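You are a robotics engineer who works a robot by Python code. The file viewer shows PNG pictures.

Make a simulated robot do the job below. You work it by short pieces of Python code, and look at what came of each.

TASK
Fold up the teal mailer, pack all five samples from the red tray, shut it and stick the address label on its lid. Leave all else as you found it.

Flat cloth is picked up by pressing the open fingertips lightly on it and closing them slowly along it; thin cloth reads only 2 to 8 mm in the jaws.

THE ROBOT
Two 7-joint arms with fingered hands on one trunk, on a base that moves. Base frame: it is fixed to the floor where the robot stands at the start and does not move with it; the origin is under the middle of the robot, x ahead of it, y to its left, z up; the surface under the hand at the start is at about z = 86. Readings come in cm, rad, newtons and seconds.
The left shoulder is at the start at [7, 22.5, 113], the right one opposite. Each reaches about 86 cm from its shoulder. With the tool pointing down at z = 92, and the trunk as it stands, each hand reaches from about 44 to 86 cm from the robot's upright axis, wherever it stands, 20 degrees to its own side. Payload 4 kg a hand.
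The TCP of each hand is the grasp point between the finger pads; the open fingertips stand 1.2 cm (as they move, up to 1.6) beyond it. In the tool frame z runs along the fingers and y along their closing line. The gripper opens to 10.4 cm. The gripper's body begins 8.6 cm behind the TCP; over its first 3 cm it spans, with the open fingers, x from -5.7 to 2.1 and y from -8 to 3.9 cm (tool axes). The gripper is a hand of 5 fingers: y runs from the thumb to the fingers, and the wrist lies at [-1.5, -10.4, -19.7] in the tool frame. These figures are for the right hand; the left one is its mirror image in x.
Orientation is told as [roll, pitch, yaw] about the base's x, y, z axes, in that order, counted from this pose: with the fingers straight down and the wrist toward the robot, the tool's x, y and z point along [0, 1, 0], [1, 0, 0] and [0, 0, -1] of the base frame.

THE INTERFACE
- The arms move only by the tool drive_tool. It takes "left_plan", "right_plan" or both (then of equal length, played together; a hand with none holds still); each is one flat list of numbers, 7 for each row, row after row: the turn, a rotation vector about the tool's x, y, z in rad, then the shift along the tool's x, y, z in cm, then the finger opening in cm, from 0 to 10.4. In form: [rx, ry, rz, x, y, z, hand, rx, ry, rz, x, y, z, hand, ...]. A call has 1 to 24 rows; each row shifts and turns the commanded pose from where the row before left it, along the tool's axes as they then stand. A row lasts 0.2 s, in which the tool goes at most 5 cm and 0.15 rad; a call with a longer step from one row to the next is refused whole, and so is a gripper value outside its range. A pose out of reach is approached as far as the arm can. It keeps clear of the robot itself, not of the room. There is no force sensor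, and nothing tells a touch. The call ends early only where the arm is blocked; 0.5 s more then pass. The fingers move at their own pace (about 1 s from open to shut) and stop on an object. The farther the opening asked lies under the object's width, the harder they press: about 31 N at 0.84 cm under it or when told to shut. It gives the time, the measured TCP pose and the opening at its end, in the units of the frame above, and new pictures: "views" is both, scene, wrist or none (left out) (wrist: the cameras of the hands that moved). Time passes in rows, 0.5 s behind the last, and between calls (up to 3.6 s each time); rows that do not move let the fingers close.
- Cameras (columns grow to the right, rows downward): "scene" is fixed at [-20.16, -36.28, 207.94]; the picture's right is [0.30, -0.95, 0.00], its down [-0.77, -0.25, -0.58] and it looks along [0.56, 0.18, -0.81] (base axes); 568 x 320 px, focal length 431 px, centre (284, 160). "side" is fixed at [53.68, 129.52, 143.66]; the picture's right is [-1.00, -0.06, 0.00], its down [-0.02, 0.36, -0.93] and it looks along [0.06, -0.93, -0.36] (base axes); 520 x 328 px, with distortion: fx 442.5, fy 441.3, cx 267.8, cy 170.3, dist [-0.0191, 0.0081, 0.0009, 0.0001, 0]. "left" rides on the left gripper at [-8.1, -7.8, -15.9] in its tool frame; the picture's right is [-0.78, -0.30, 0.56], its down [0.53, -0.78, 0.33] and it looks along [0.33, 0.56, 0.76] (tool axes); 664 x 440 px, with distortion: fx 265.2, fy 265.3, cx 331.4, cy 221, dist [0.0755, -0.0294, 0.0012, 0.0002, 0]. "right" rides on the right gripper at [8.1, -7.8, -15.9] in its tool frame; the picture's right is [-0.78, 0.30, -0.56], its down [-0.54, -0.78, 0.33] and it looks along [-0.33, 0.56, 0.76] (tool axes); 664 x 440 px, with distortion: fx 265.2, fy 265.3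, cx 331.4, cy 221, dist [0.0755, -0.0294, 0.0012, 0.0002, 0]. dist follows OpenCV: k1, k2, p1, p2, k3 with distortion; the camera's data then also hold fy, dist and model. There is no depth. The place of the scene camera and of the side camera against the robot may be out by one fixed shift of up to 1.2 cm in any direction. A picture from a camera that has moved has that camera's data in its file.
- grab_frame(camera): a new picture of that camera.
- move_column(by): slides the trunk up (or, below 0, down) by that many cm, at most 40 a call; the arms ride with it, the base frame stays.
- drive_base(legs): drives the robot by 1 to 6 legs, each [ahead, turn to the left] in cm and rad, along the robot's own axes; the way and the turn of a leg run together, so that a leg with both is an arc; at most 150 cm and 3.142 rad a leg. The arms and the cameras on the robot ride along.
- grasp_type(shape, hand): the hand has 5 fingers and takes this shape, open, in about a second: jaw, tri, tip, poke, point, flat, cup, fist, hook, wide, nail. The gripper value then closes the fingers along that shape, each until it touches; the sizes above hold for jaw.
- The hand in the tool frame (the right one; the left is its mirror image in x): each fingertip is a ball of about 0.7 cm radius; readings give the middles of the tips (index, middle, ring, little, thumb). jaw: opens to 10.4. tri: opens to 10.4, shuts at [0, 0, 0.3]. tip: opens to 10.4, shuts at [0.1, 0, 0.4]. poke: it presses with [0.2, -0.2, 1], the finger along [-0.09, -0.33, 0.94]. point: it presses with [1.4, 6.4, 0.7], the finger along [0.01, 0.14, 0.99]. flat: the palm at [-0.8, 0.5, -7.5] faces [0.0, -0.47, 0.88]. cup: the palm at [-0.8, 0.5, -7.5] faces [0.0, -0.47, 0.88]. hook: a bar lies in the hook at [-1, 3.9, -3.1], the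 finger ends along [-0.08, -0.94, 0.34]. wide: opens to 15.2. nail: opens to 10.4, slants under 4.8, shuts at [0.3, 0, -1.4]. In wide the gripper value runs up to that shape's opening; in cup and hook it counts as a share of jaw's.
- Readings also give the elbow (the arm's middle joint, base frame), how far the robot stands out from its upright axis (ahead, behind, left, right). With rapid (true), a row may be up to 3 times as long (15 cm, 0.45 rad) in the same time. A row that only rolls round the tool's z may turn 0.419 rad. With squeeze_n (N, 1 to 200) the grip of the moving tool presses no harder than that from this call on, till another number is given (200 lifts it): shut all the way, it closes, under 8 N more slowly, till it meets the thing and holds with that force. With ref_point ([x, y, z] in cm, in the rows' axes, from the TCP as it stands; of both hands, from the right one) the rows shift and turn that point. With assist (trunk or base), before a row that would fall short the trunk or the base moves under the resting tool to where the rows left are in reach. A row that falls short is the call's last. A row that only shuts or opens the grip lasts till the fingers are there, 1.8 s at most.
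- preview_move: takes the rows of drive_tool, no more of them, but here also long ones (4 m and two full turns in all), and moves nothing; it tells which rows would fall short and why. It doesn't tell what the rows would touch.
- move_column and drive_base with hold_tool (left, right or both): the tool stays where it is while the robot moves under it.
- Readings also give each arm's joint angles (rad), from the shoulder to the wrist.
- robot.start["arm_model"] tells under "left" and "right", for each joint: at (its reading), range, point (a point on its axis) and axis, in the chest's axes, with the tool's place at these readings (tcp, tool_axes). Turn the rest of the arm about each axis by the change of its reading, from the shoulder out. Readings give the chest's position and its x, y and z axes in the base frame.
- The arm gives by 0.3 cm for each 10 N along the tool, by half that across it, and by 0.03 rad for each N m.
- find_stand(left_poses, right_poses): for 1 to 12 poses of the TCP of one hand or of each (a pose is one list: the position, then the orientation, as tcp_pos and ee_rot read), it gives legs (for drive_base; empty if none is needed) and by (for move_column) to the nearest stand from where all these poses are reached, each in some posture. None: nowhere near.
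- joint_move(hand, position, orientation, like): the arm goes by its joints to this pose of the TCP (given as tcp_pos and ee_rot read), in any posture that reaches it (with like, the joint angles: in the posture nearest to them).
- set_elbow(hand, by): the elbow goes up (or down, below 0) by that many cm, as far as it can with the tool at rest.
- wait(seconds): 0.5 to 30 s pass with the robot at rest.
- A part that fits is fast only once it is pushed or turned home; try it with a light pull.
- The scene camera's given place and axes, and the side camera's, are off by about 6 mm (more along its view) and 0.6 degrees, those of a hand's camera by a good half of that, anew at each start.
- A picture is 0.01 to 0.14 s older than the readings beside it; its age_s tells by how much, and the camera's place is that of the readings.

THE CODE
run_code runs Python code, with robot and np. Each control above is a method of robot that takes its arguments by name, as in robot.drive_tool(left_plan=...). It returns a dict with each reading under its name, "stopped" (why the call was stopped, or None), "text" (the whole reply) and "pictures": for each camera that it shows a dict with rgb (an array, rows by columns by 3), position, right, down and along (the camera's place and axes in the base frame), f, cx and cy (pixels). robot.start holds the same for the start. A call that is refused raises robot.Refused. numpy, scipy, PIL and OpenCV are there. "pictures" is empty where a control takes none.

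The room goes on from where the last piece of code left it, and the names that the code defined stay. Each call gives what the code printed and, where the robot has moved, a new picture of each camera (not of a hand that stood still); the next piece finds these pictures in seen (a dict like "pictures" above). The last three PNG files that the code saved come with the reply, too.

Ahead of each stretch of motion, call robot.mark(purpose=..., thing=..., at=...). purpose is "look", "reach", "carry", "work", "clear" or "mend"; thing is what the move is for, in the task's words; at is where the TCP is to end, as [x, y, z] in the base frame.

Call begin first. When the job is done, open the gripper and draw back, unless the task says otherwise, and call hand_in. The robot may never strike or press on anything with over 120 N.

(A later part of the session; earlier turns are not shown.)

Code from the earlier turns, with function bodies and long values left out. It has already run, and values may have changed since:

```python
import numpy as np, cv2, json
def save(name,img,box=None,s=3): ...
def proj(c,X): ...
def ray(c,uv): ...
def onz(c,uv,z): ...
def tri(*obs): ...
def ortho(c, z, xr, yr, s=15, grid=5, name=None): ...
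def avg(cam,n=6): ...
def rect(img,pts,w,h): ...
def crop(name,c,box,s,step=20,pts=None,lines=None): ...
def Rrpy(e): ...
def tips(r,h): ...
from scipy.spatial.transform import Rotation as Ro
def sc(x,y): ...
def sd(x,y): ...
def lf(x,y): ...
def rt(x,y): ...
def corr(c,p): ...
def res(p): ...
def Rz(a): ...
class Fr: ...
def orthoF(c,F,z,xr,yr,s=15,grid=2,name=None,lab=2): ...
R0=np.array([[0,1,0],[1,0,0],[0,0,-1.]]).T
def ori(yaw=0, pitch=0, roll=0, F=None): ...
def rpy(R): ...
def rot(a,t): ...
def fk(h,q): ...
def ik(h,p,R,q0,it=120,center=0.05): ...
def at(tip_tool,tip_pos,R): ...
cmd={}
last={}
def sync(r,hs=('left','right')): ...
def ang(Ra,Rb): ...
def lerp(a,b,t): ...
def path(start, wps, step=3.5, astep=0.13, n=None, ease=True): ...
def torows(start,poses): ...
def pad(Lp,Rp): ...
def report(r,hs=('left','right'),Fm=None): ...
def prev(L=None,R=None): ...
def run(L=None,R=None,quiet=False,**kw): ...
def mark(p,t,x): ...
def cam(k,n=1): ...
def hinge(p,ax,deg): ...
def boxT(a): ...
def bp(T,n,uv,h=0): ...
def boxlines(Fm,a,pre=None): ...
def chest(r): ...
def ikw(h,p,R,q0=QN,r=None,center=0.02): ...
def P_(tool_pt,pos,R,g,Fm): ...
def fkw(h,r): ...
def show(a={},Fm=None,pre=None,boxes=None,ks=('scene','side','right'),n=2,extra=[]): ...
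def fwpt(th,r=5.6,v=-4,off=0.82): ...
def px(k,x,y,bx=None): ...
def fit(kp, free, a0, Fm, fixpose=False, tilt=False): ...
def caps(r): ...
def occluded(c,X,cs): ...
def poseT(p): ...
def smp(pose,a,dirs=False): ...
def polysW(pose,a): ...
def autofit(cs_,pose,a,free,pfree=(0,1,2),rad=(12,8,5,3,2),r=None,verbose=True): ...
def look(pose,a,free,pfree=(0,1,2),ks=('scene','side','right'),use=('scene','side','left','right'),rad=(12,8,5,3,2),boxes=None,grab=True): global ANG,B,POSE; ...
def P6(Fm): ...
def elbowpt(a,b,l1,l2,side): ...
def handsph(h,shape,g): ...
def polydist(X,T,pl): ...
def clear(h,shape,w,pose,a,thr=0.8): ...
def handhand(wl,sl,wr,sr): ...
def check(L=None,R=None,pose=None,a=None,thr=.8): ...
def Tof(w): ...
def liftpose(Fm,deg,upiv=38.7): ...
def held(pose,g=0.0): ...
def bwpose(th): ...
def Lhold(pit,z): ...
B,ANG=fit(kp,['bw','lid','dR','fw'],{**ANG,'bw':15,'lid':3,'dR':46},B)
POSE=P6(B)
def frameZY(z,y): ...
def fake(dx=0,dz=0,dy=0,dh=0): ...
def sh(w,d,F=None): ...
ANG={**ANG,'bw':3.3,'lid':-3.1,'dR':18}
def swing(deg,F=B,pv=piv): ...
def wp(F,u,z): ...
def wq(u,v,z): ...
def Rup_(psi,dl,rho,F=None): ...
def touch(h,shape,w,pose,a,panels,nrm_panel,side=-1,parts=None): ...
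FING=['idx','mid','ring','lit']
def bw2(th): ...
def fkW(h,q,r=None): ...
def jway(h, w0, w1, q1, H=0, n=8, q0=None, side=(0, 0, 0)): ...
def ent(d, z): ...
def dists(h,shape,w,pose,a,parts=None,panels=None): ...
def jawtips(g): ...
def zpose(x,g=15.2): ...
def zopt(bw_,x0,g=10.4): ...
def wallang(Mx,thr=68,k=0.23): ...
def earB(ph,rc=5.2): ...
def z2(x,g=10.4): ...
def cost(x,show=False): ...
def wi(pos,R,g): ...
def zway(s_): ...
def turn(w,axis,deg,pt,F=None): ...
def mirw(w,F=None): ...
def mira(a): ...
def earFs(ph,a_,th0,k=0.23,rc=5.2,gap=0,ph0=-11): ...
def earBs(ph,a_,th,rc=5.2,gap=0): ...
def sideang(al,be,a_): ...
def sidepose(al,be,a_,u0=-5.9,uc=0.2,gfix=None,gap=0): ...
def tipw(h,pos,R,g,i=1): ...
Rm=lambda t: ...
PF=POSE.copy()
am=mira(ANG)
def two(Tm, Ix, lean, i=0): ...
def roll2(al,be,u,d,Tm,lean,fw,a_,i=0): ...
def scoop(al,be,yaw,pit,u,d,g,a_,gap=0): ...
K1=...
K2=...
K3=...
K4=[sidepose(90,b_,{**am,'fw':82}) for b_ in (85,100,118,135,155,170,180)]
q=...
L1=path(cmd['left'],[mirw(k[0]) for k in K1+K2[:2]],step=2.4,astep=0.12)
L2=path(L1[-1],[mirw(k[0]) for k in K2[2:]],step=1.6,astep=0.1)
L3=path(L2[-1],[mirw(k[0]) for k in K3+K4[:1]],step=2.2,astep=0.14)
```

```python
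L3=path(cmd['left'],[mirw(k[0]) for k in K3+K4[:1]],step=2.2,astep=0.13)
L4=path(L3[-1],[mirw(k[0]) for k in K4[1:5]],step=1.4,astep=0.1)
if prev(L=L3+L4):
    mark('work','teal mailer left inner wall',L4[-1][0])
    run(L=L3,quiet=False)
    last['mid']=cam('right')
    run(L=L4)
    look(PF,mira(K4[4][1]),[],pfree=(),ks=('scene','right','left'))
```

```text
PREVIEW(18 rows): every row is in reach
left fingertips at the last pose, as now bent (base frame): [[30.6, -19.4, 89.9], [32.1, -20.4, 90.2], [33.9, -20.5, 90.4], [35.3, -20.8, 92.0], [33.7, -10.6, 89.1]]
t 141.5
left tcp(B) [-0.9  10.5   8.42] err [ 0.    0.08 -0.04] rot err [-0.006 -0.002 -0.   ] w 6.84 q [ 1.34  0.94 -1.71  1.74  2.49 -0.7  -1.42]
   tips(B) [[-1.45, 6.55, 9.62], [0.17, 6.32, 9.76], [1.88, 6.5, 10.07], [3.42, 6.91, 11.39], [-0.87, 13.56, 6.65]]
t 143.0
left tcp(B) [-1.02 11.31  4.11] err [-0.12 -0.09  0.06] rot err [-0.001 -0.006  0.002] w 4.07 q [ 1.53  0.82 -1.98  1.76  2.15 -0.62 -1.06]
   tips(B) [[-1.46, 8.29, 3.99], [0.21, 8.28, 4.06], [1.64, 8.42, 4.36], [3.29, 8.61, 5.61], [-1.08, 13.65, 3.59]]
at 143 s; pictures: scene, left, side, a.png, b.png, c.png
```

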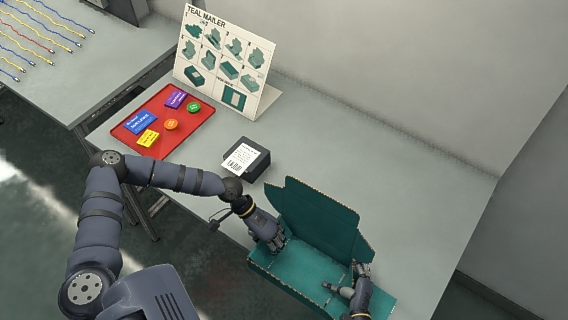

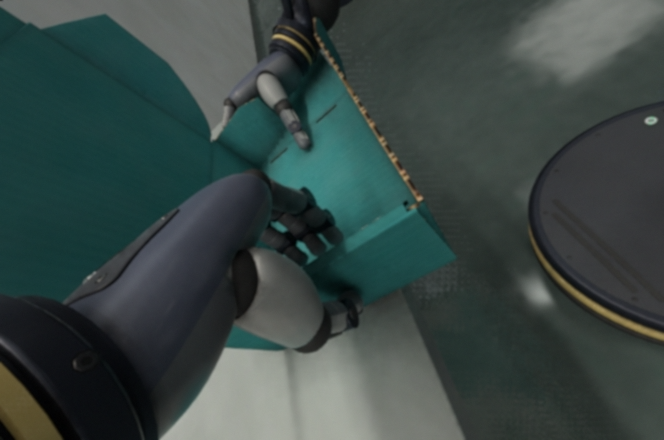

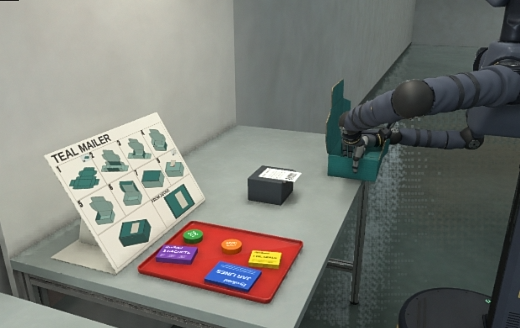

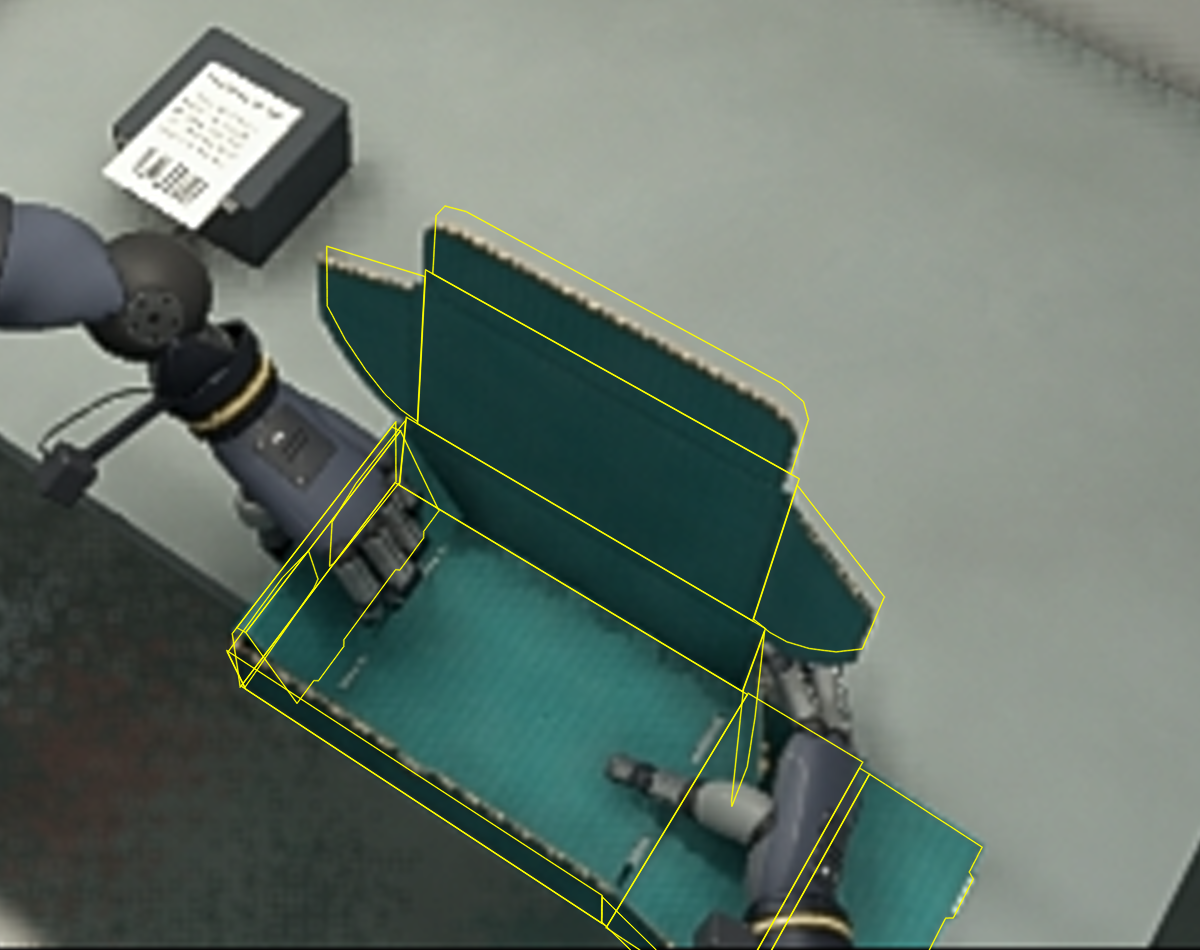

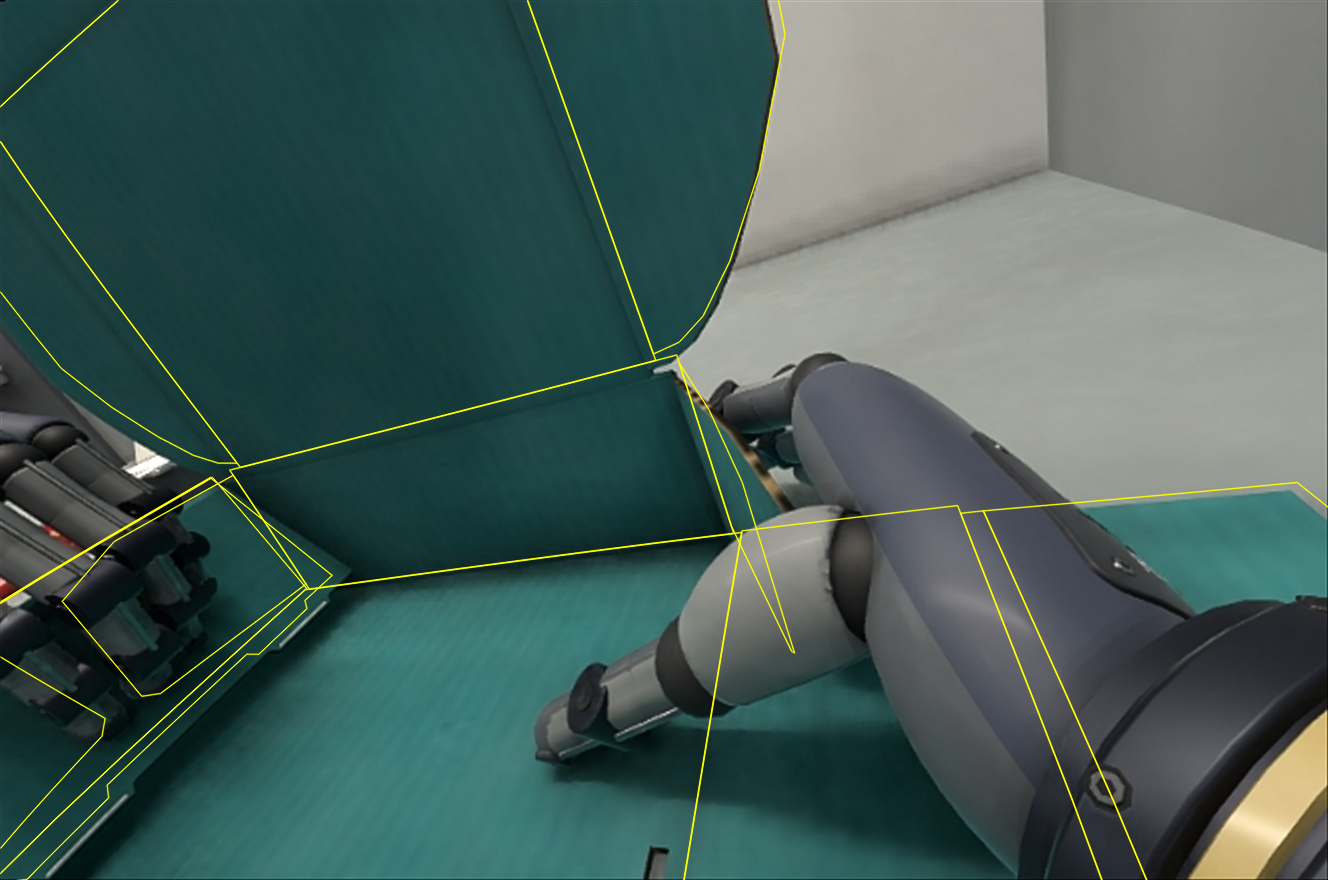

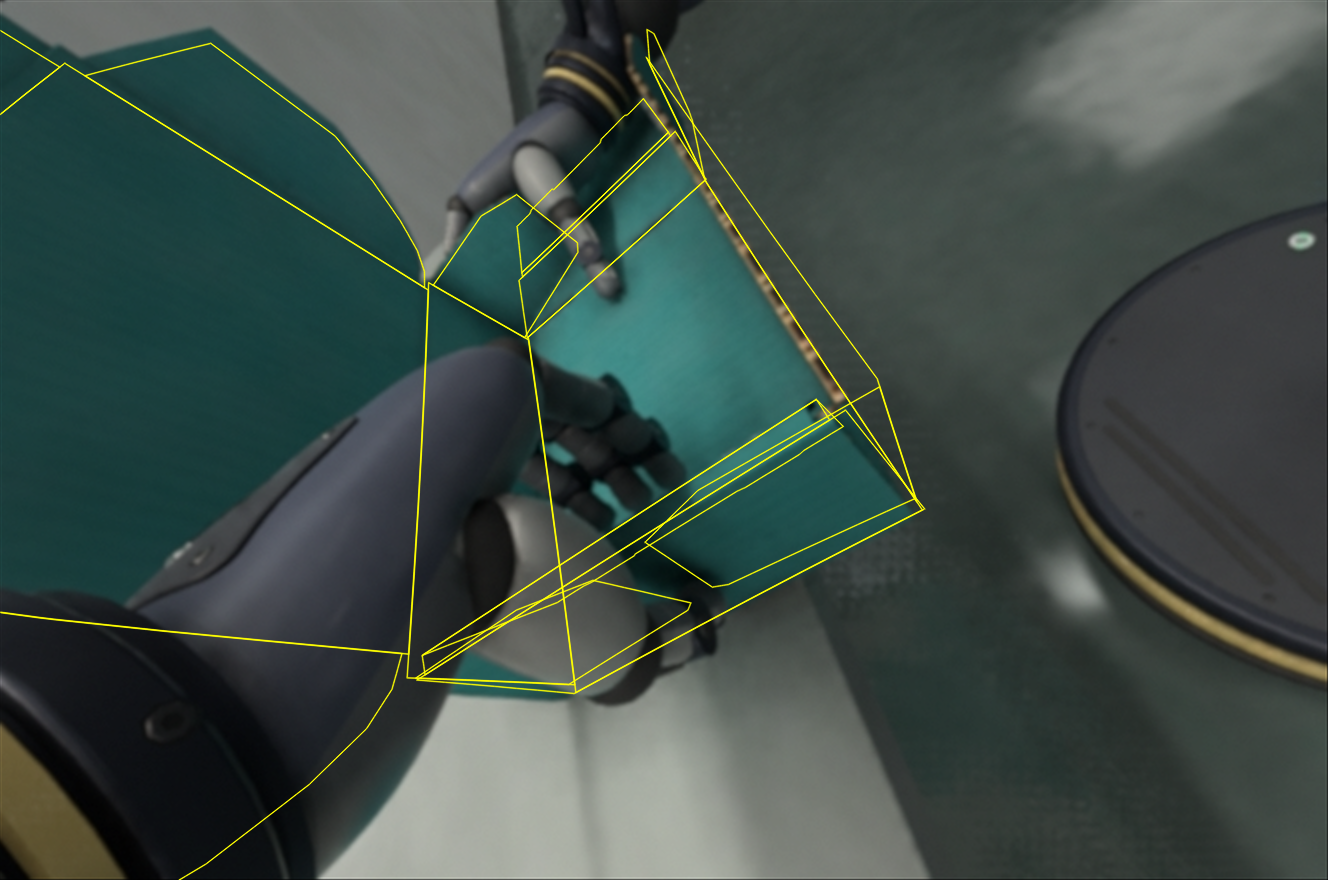

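```python
wq_=mirw(K4[-1][0]); print(B.l(wq_[0]).round(2))
w1=mirw(K4[5][0]); 
Lq=[(w1[0],w1[1],1.6),(wq_[0],wq_[1],0.9),(wq_[0],wq_[1],0.0),(wq_[0],wq_[1],0.0)]
mark('work','teal mailer left inner wall',wq_[0])
r=run(L=Lq,squeeze_n=20)
print(r['text'][:600])
look(PF,{**mira(K4[-1][1]),'fw':88,'bw':88},[],pfree=(),ks=('scene','right','left'))
```

```text
[-0.9  12.33  3.31]
t 145.1
left tcp(B) [-0.89 12.16  3.55] err [ 0.01 -0.17  0.24] rot err [-0.003 -0.001 -0.001] w 2.47 q [ 1.59  0.78 -2.04  1.76  2.08 -0.64 -0.96]
   tips(B) [[-1.46, 10.0, 3.15], [0.18, 10.1, 3.12], [1.78, 10.16, 3.62], [3.39, 10.34, 4.79], [-1.08, 13.48, 3.46]]
time_s: 145.1
left_tcp_pos: [32.62, -14.25, 89.55]
left_ee_rot: [0.001, -0.003, -1.844]
left_gripper_width: 2.47
left_shape: jaw
left_fingertips: [[-0.56, 2.16, 0.41], [1.08, 2.06, 0.44], [2.68, 2.0, -0.06], [4.29, 1.82, -1.23], [-0.19, -1.32, 0.09]]
left_joint angles: [1.588, 0.778, -2.039, 1.759, 2.075, -0.637, -0.962]
left_elbow: [26.81, 21.57, 122.87]
right_tcp_pos: [32.92, -37.69, 88.21]
right_ee_rot: [1.118, -0.338, -0.488]
right_gripper_width: 10.1
right_shape: jaw
right_fingertips: [[0.57, 4.97, 0.55], [-1.1, 5.88, 0.42], [-2.8, 5.88, -0.03], [-4.35, 5.74, -1.94], [1.15, -5.99, 0.05]]
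at 145 s; pictures: scene, left, side, a.png, b.png, c.png
```

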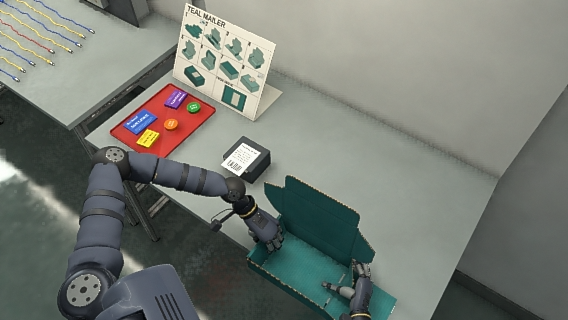

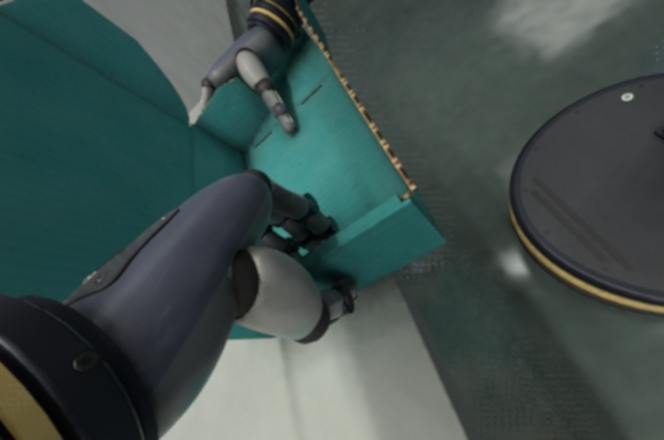

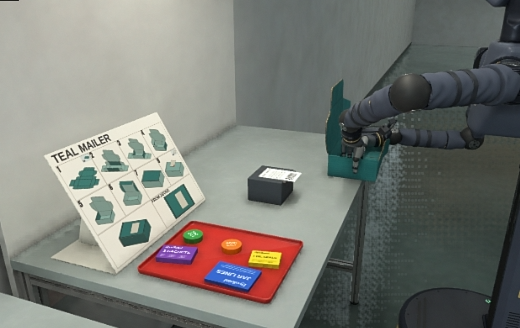

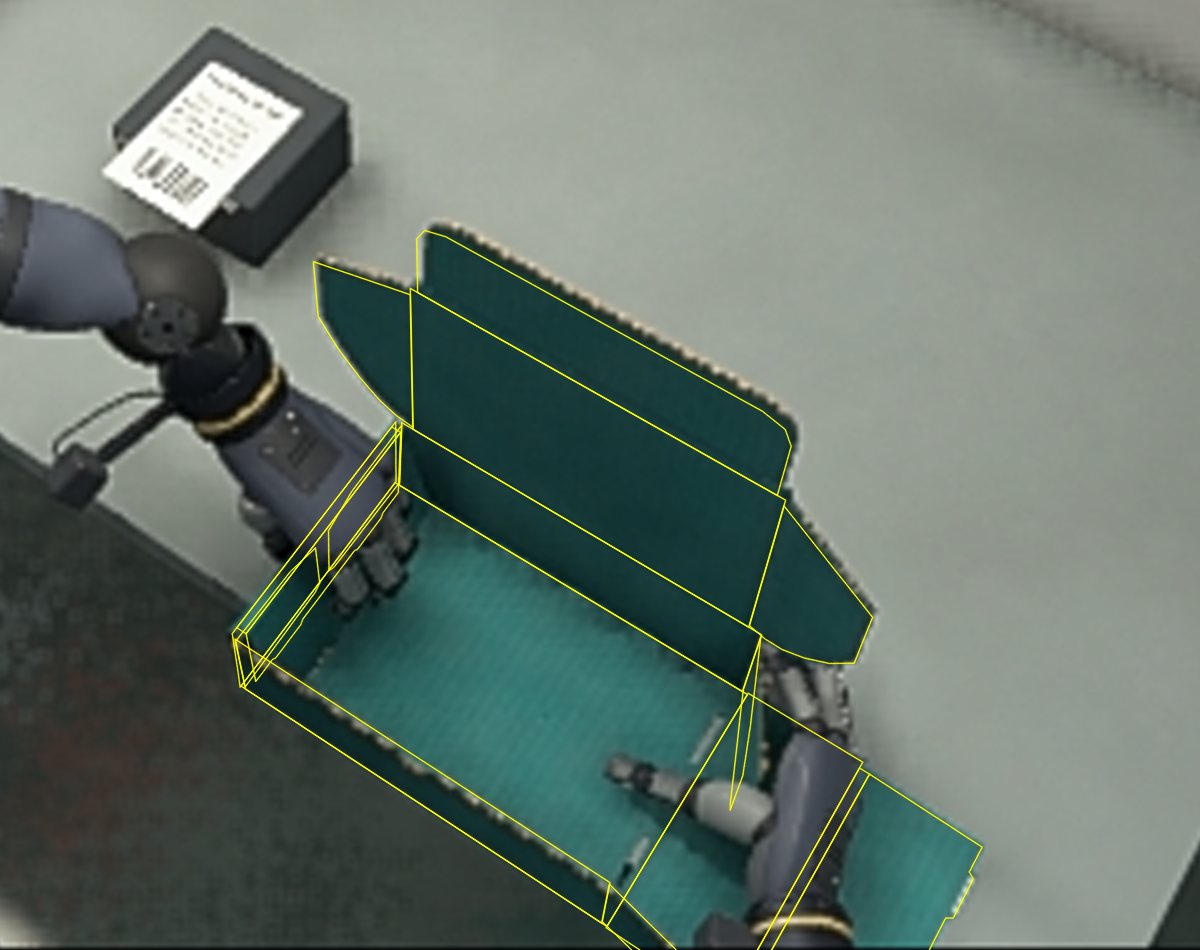

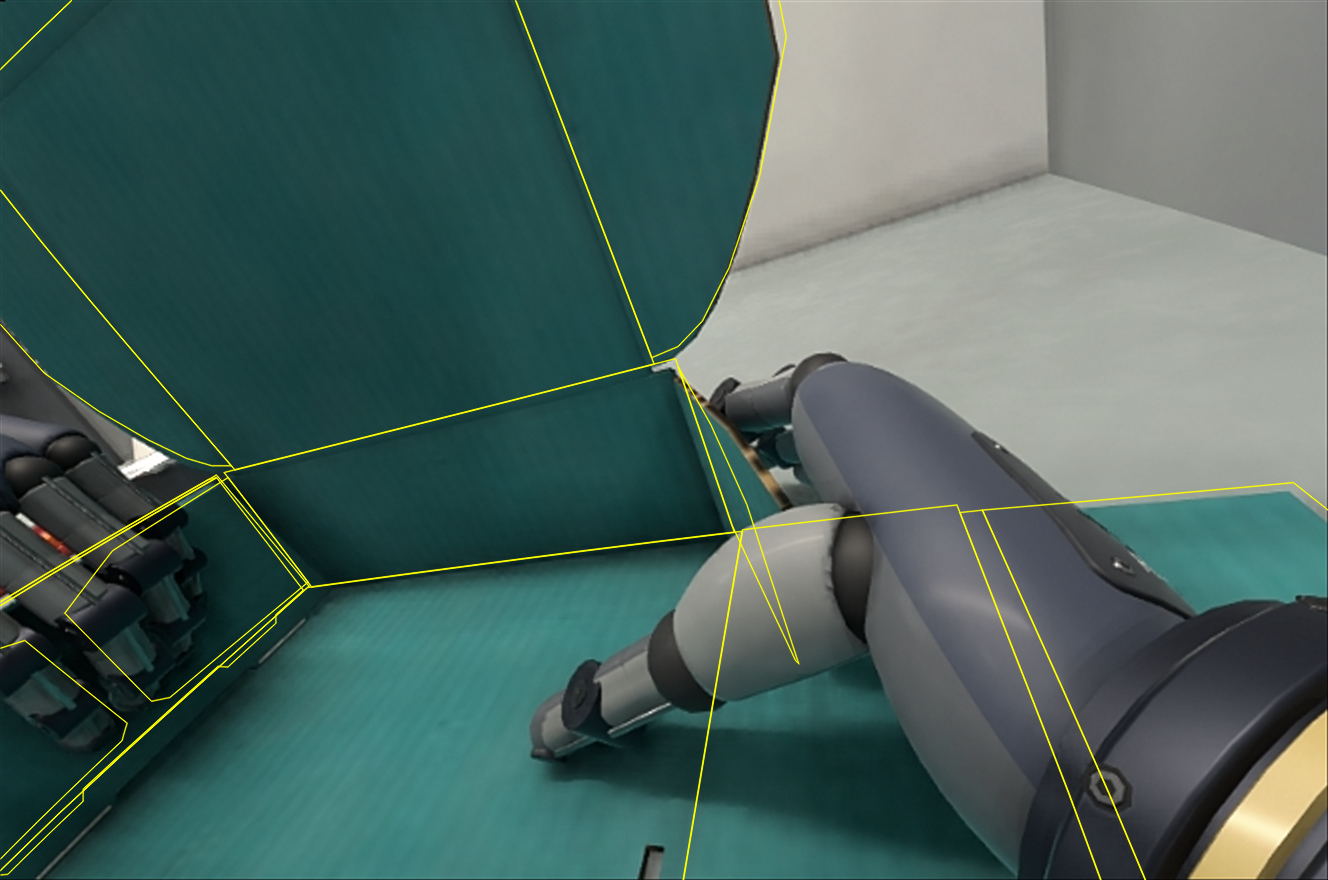

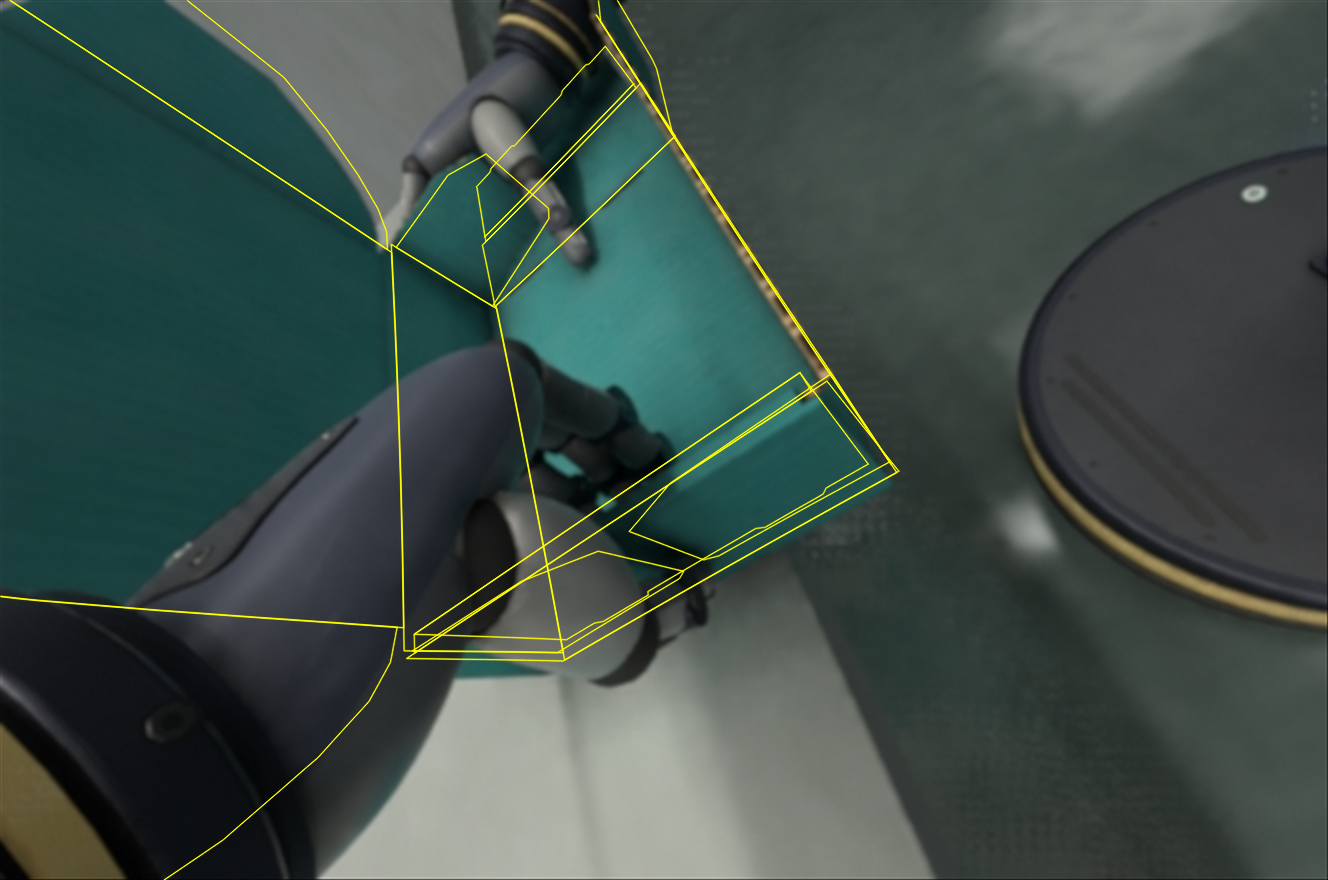

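```python
r=run(L=[cmd['left']]*3,squeeze_n=200)
print(r['left_fingertips'])
last['right']=cam('right',2); crop('a.png',last['right'],(0,200,260,440),4.5,step=0)
last['left']=cam('left',2); crop('b.png',last['left'],(230,140,480,350),4.5,step=0)
```

```text
t 146.2
left tcp(B) [-0.91 12.18  3.47] err [-0.01 -0.15  0.16] rot err [-0.003 -0.001 -0.001] w 2.2 q [ 1.59  0.78 -2.04  1.76  2.08 -0.64 -0.97]
   tips(B) [[-1.53, 10.22, 3.2], [0.18, 10.24, 3.1], [1.85, 10.27, 3.52], [3.38, 10.36, 4.71], [-1.01, 13.24, 3.39]]
[[-0.62, 1.96, 0.28], [1.09, 1.94, 0.38], [2.76, 1.91, -0.04], [4.29, 1.82, -1.23], [-0.1, -1.06, 0.08]]
at 147 s; pictures: scene, left, side, a.png, b.png
```

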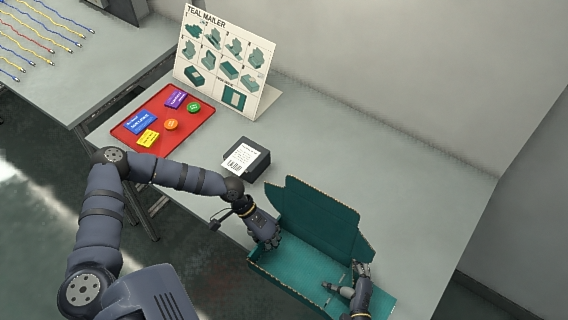

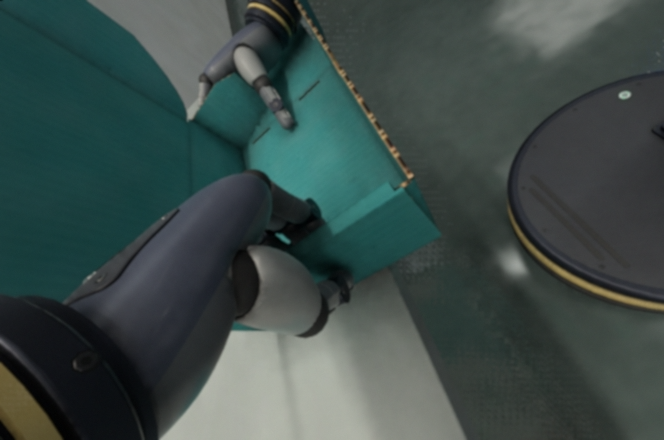

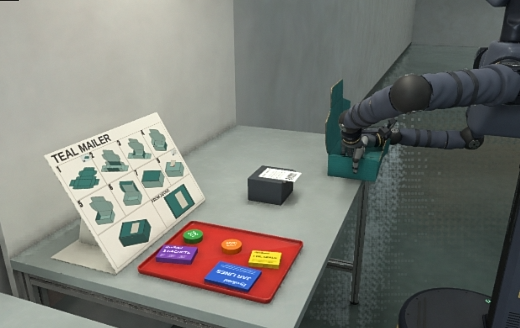

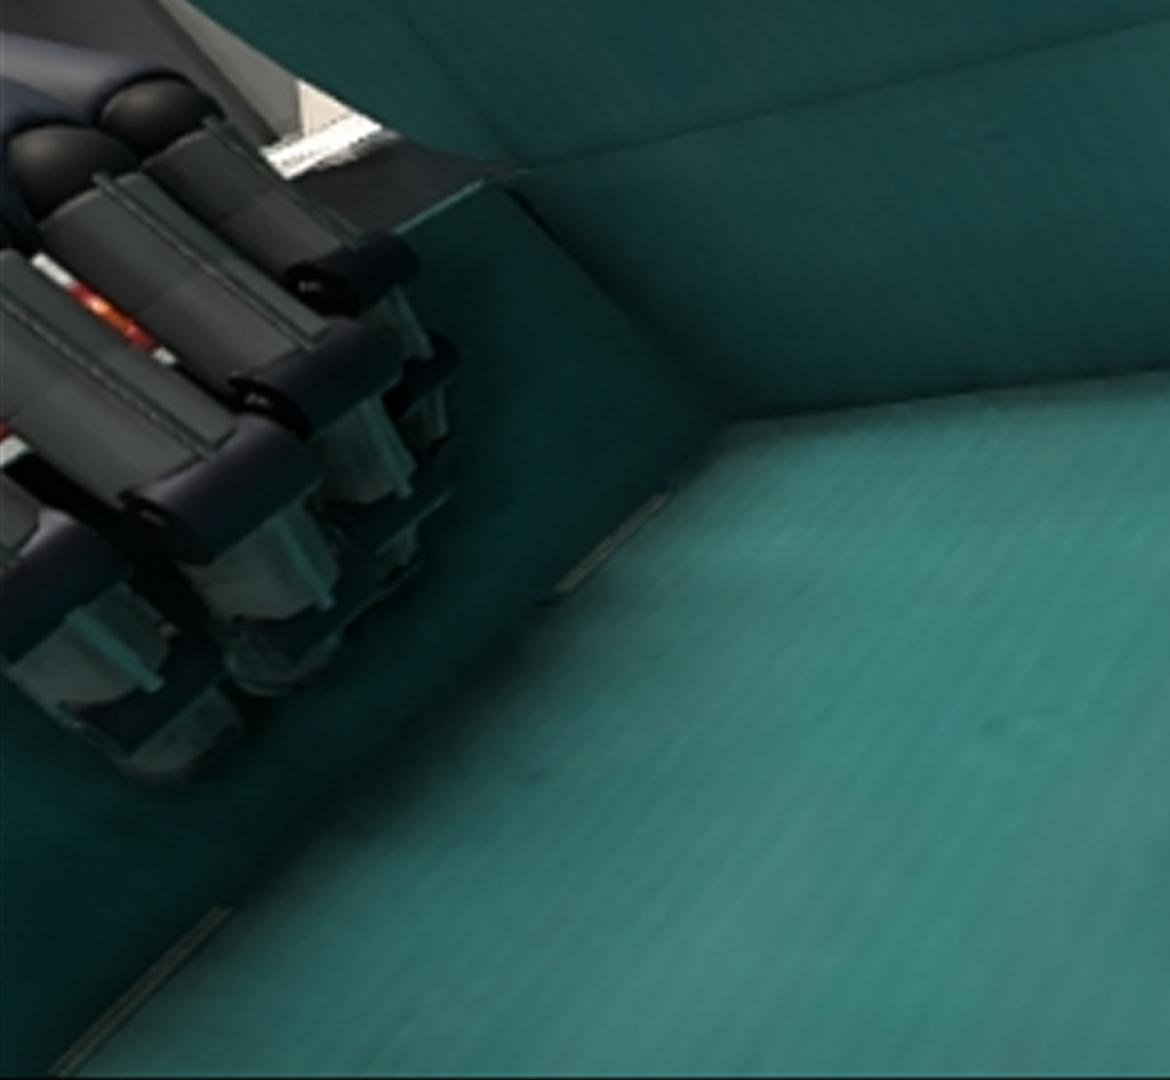

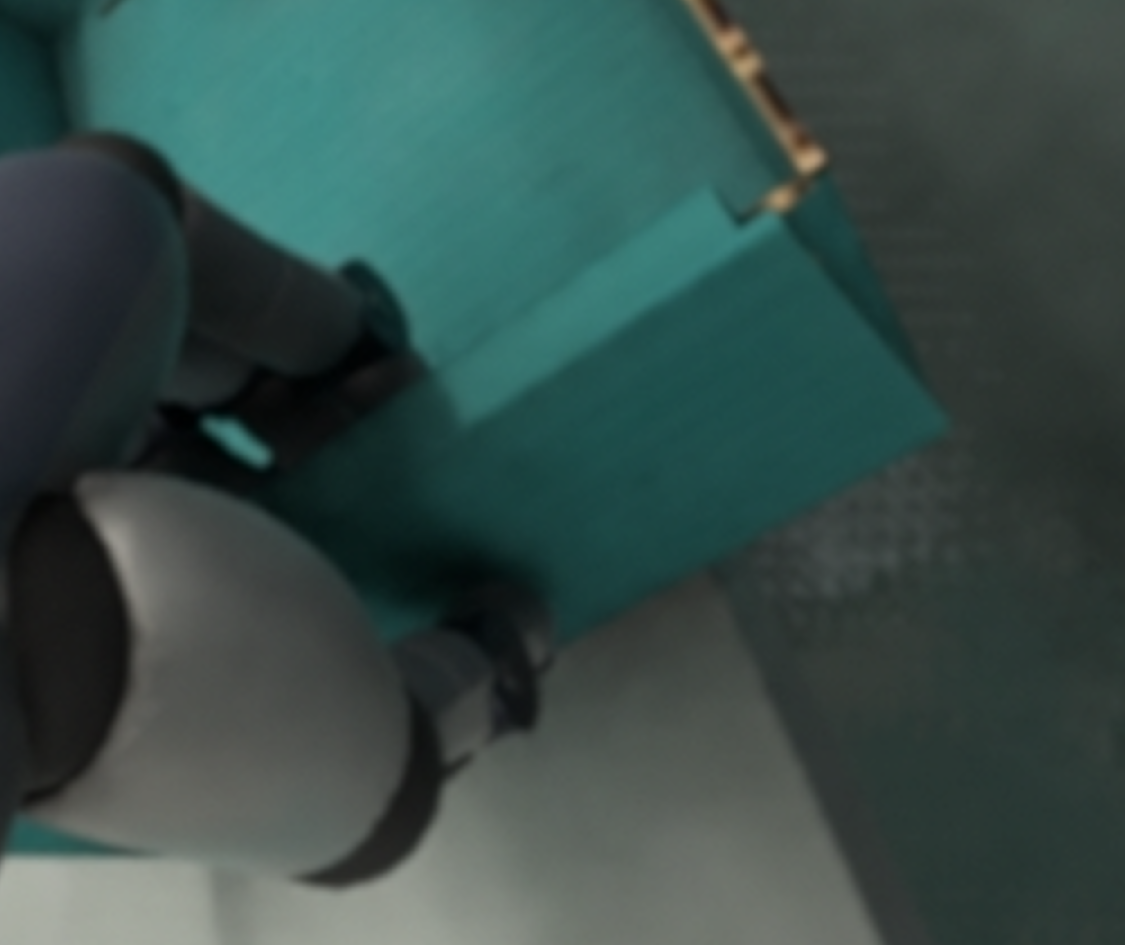

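```python
bx=((0,200,260,440),4.5); c=last['right']
for nm,(x,y) in dict(s1a=(555,598),s1b=(672,492),s2a=(62,1072),s2b=(232,912),corner=(735,420),bwfoot=(1160,372)).items():
    print(nm,B.l(onz(c,px('right',x,y,bx),86.25)).round(2))
img=c['rgb'].astype(float); img=np.clip((img/255)**0.55*255*1.15,0,255).astype(np.uint8)
crop('a.png',{**c,'rgb':img},(0,220,220,440),5.5,step=0)
s_=cam('scene',4); img=np.clip((s_['rgb']/255)**0.6*255,0,255).astype(np.uint8); crop('b.png',{**s_,'rgb':img},(240,215,310,285),14,step=0)
s_=cam('side',4); img=np.clip((s_['rgb']/255)**0.6*255,0,255).astype(np.uint8); crop('c.png',{**s_,'rgb':img},(315,120,400,195),12,step=0)
```

```text
s1a [ 2.79 10.17  0.25]
s1b [ 5.51 10.03  0.25]
s2a [-5.57 10.2   0.25]
s2b [-3.17  9.97  0.25]
corner [ 7.75 10.57  0.25]
bwfoot [ 7.52 -1.93  0.25]
at 147 s; pictures: a.png, b.png, c.png
```

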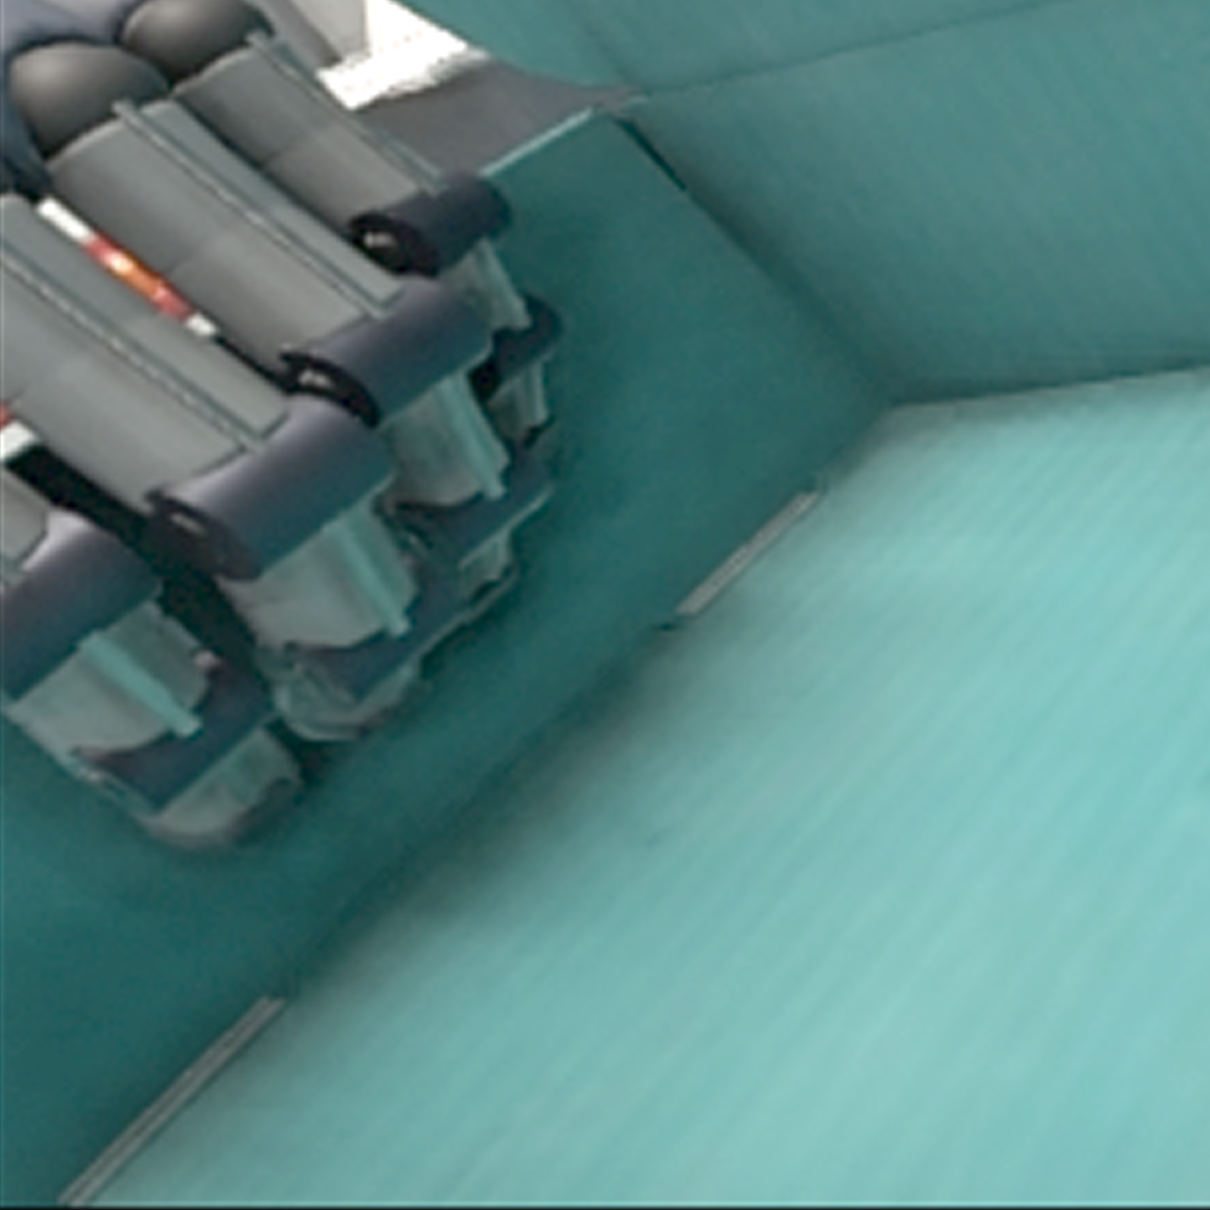

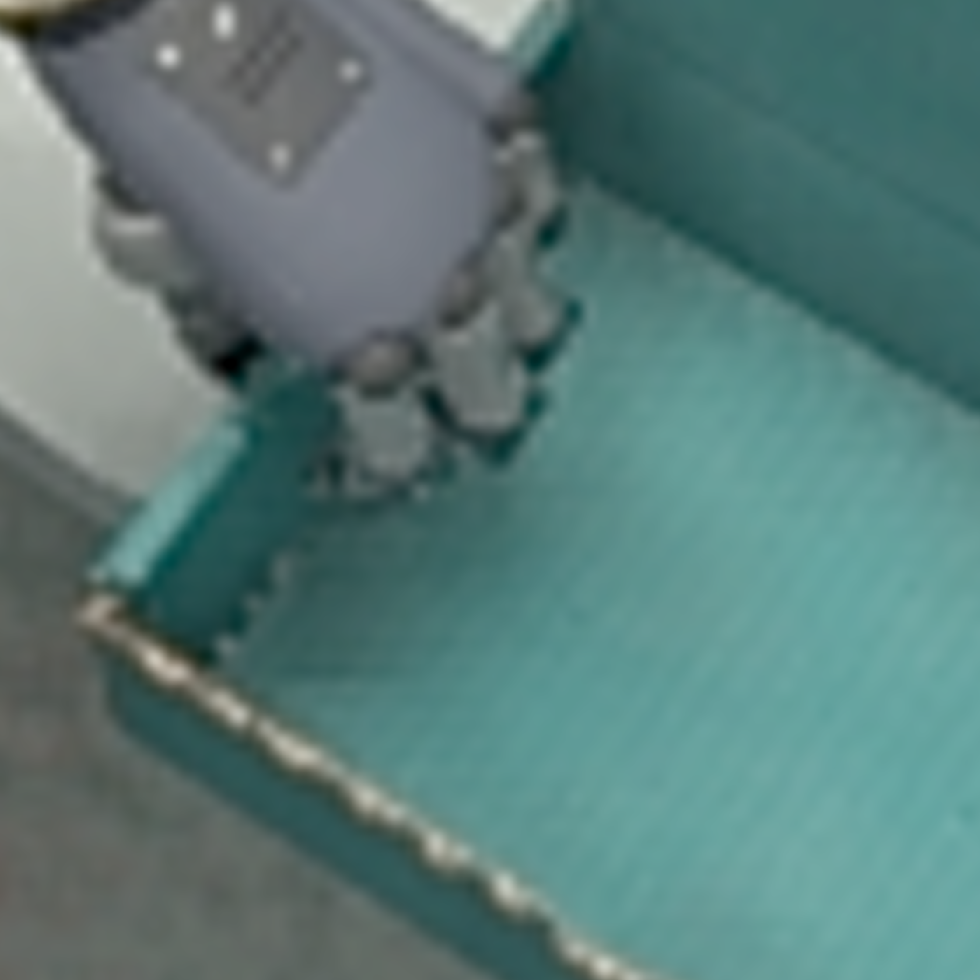

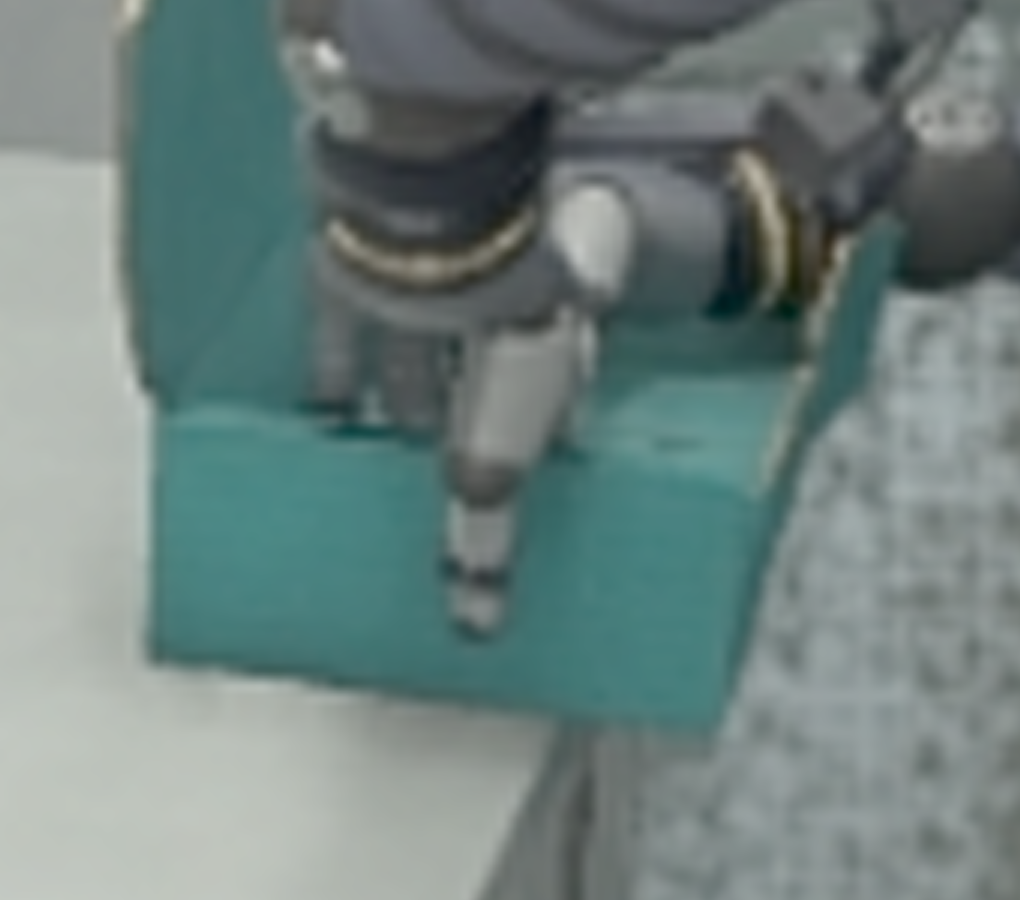

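```python
Rq=cmd['left'][1]
def wl_(u,v,z,g): return (B.w([u,v,z]),Rq,g)
Lq=[wl_(-0.9,11.9,3.3,2.9),wl_(-0.9,11.75,2.5,2.9),wl_(-0.9,11.7,1.75,2.9),wl_(-0.9,11.95,1.75,1.5),wl_(-0.9,12.3,1.8,0),wl_(-0.9,12.3,1.8,0),wl_(-0.9,12.3,1.8,0)]
mark('work','teal mailer left inner wall',Lq[-1][0])
r=run(L=Lq)
print(r['left_fingertips'])
def shots():
    last['right']=cam('right',2); last['left']=cam('left',2)
    g_=lambda c,p=0.6: {**c,'rgb':np.clip((c['rgb']/255)**p*255*1.1,0,255).astype(np.uint8)}
    crop('a.png',g_(last['right']),(0,200,260,440),4.5,step=0); crop('b.png',last['left'],(230,100,480,350),4,step=0)
shots()
```

```text
t 148.6
left tcp(B) [-0.89 12.51  1.59] err [ 0.01  0.21 -0.21] rot err [ 0.002 -0.001 -0.002] w 1.24 q [ 1.56  0.76 -2.05  1.73  2.09 -0.62 -1.  ]
   tips(B) [[-1.23, 11.49, 1.42], [0.19, 11.4, 1.45], [1.84, 11.3, 1.5], [3.4, 11.17, 2.7], [-0.95, 13.32, 1.48]]
[[-0.34, 1.02, 0.17], [1.08, 1.1, 0.14], [2.73, 1.2, 0.09], [4.29, 1.33, -1.11], [-0.07, -0.81, 0.11]]
at 149 s; pictures: scene, left, side, a.png, b.png
```

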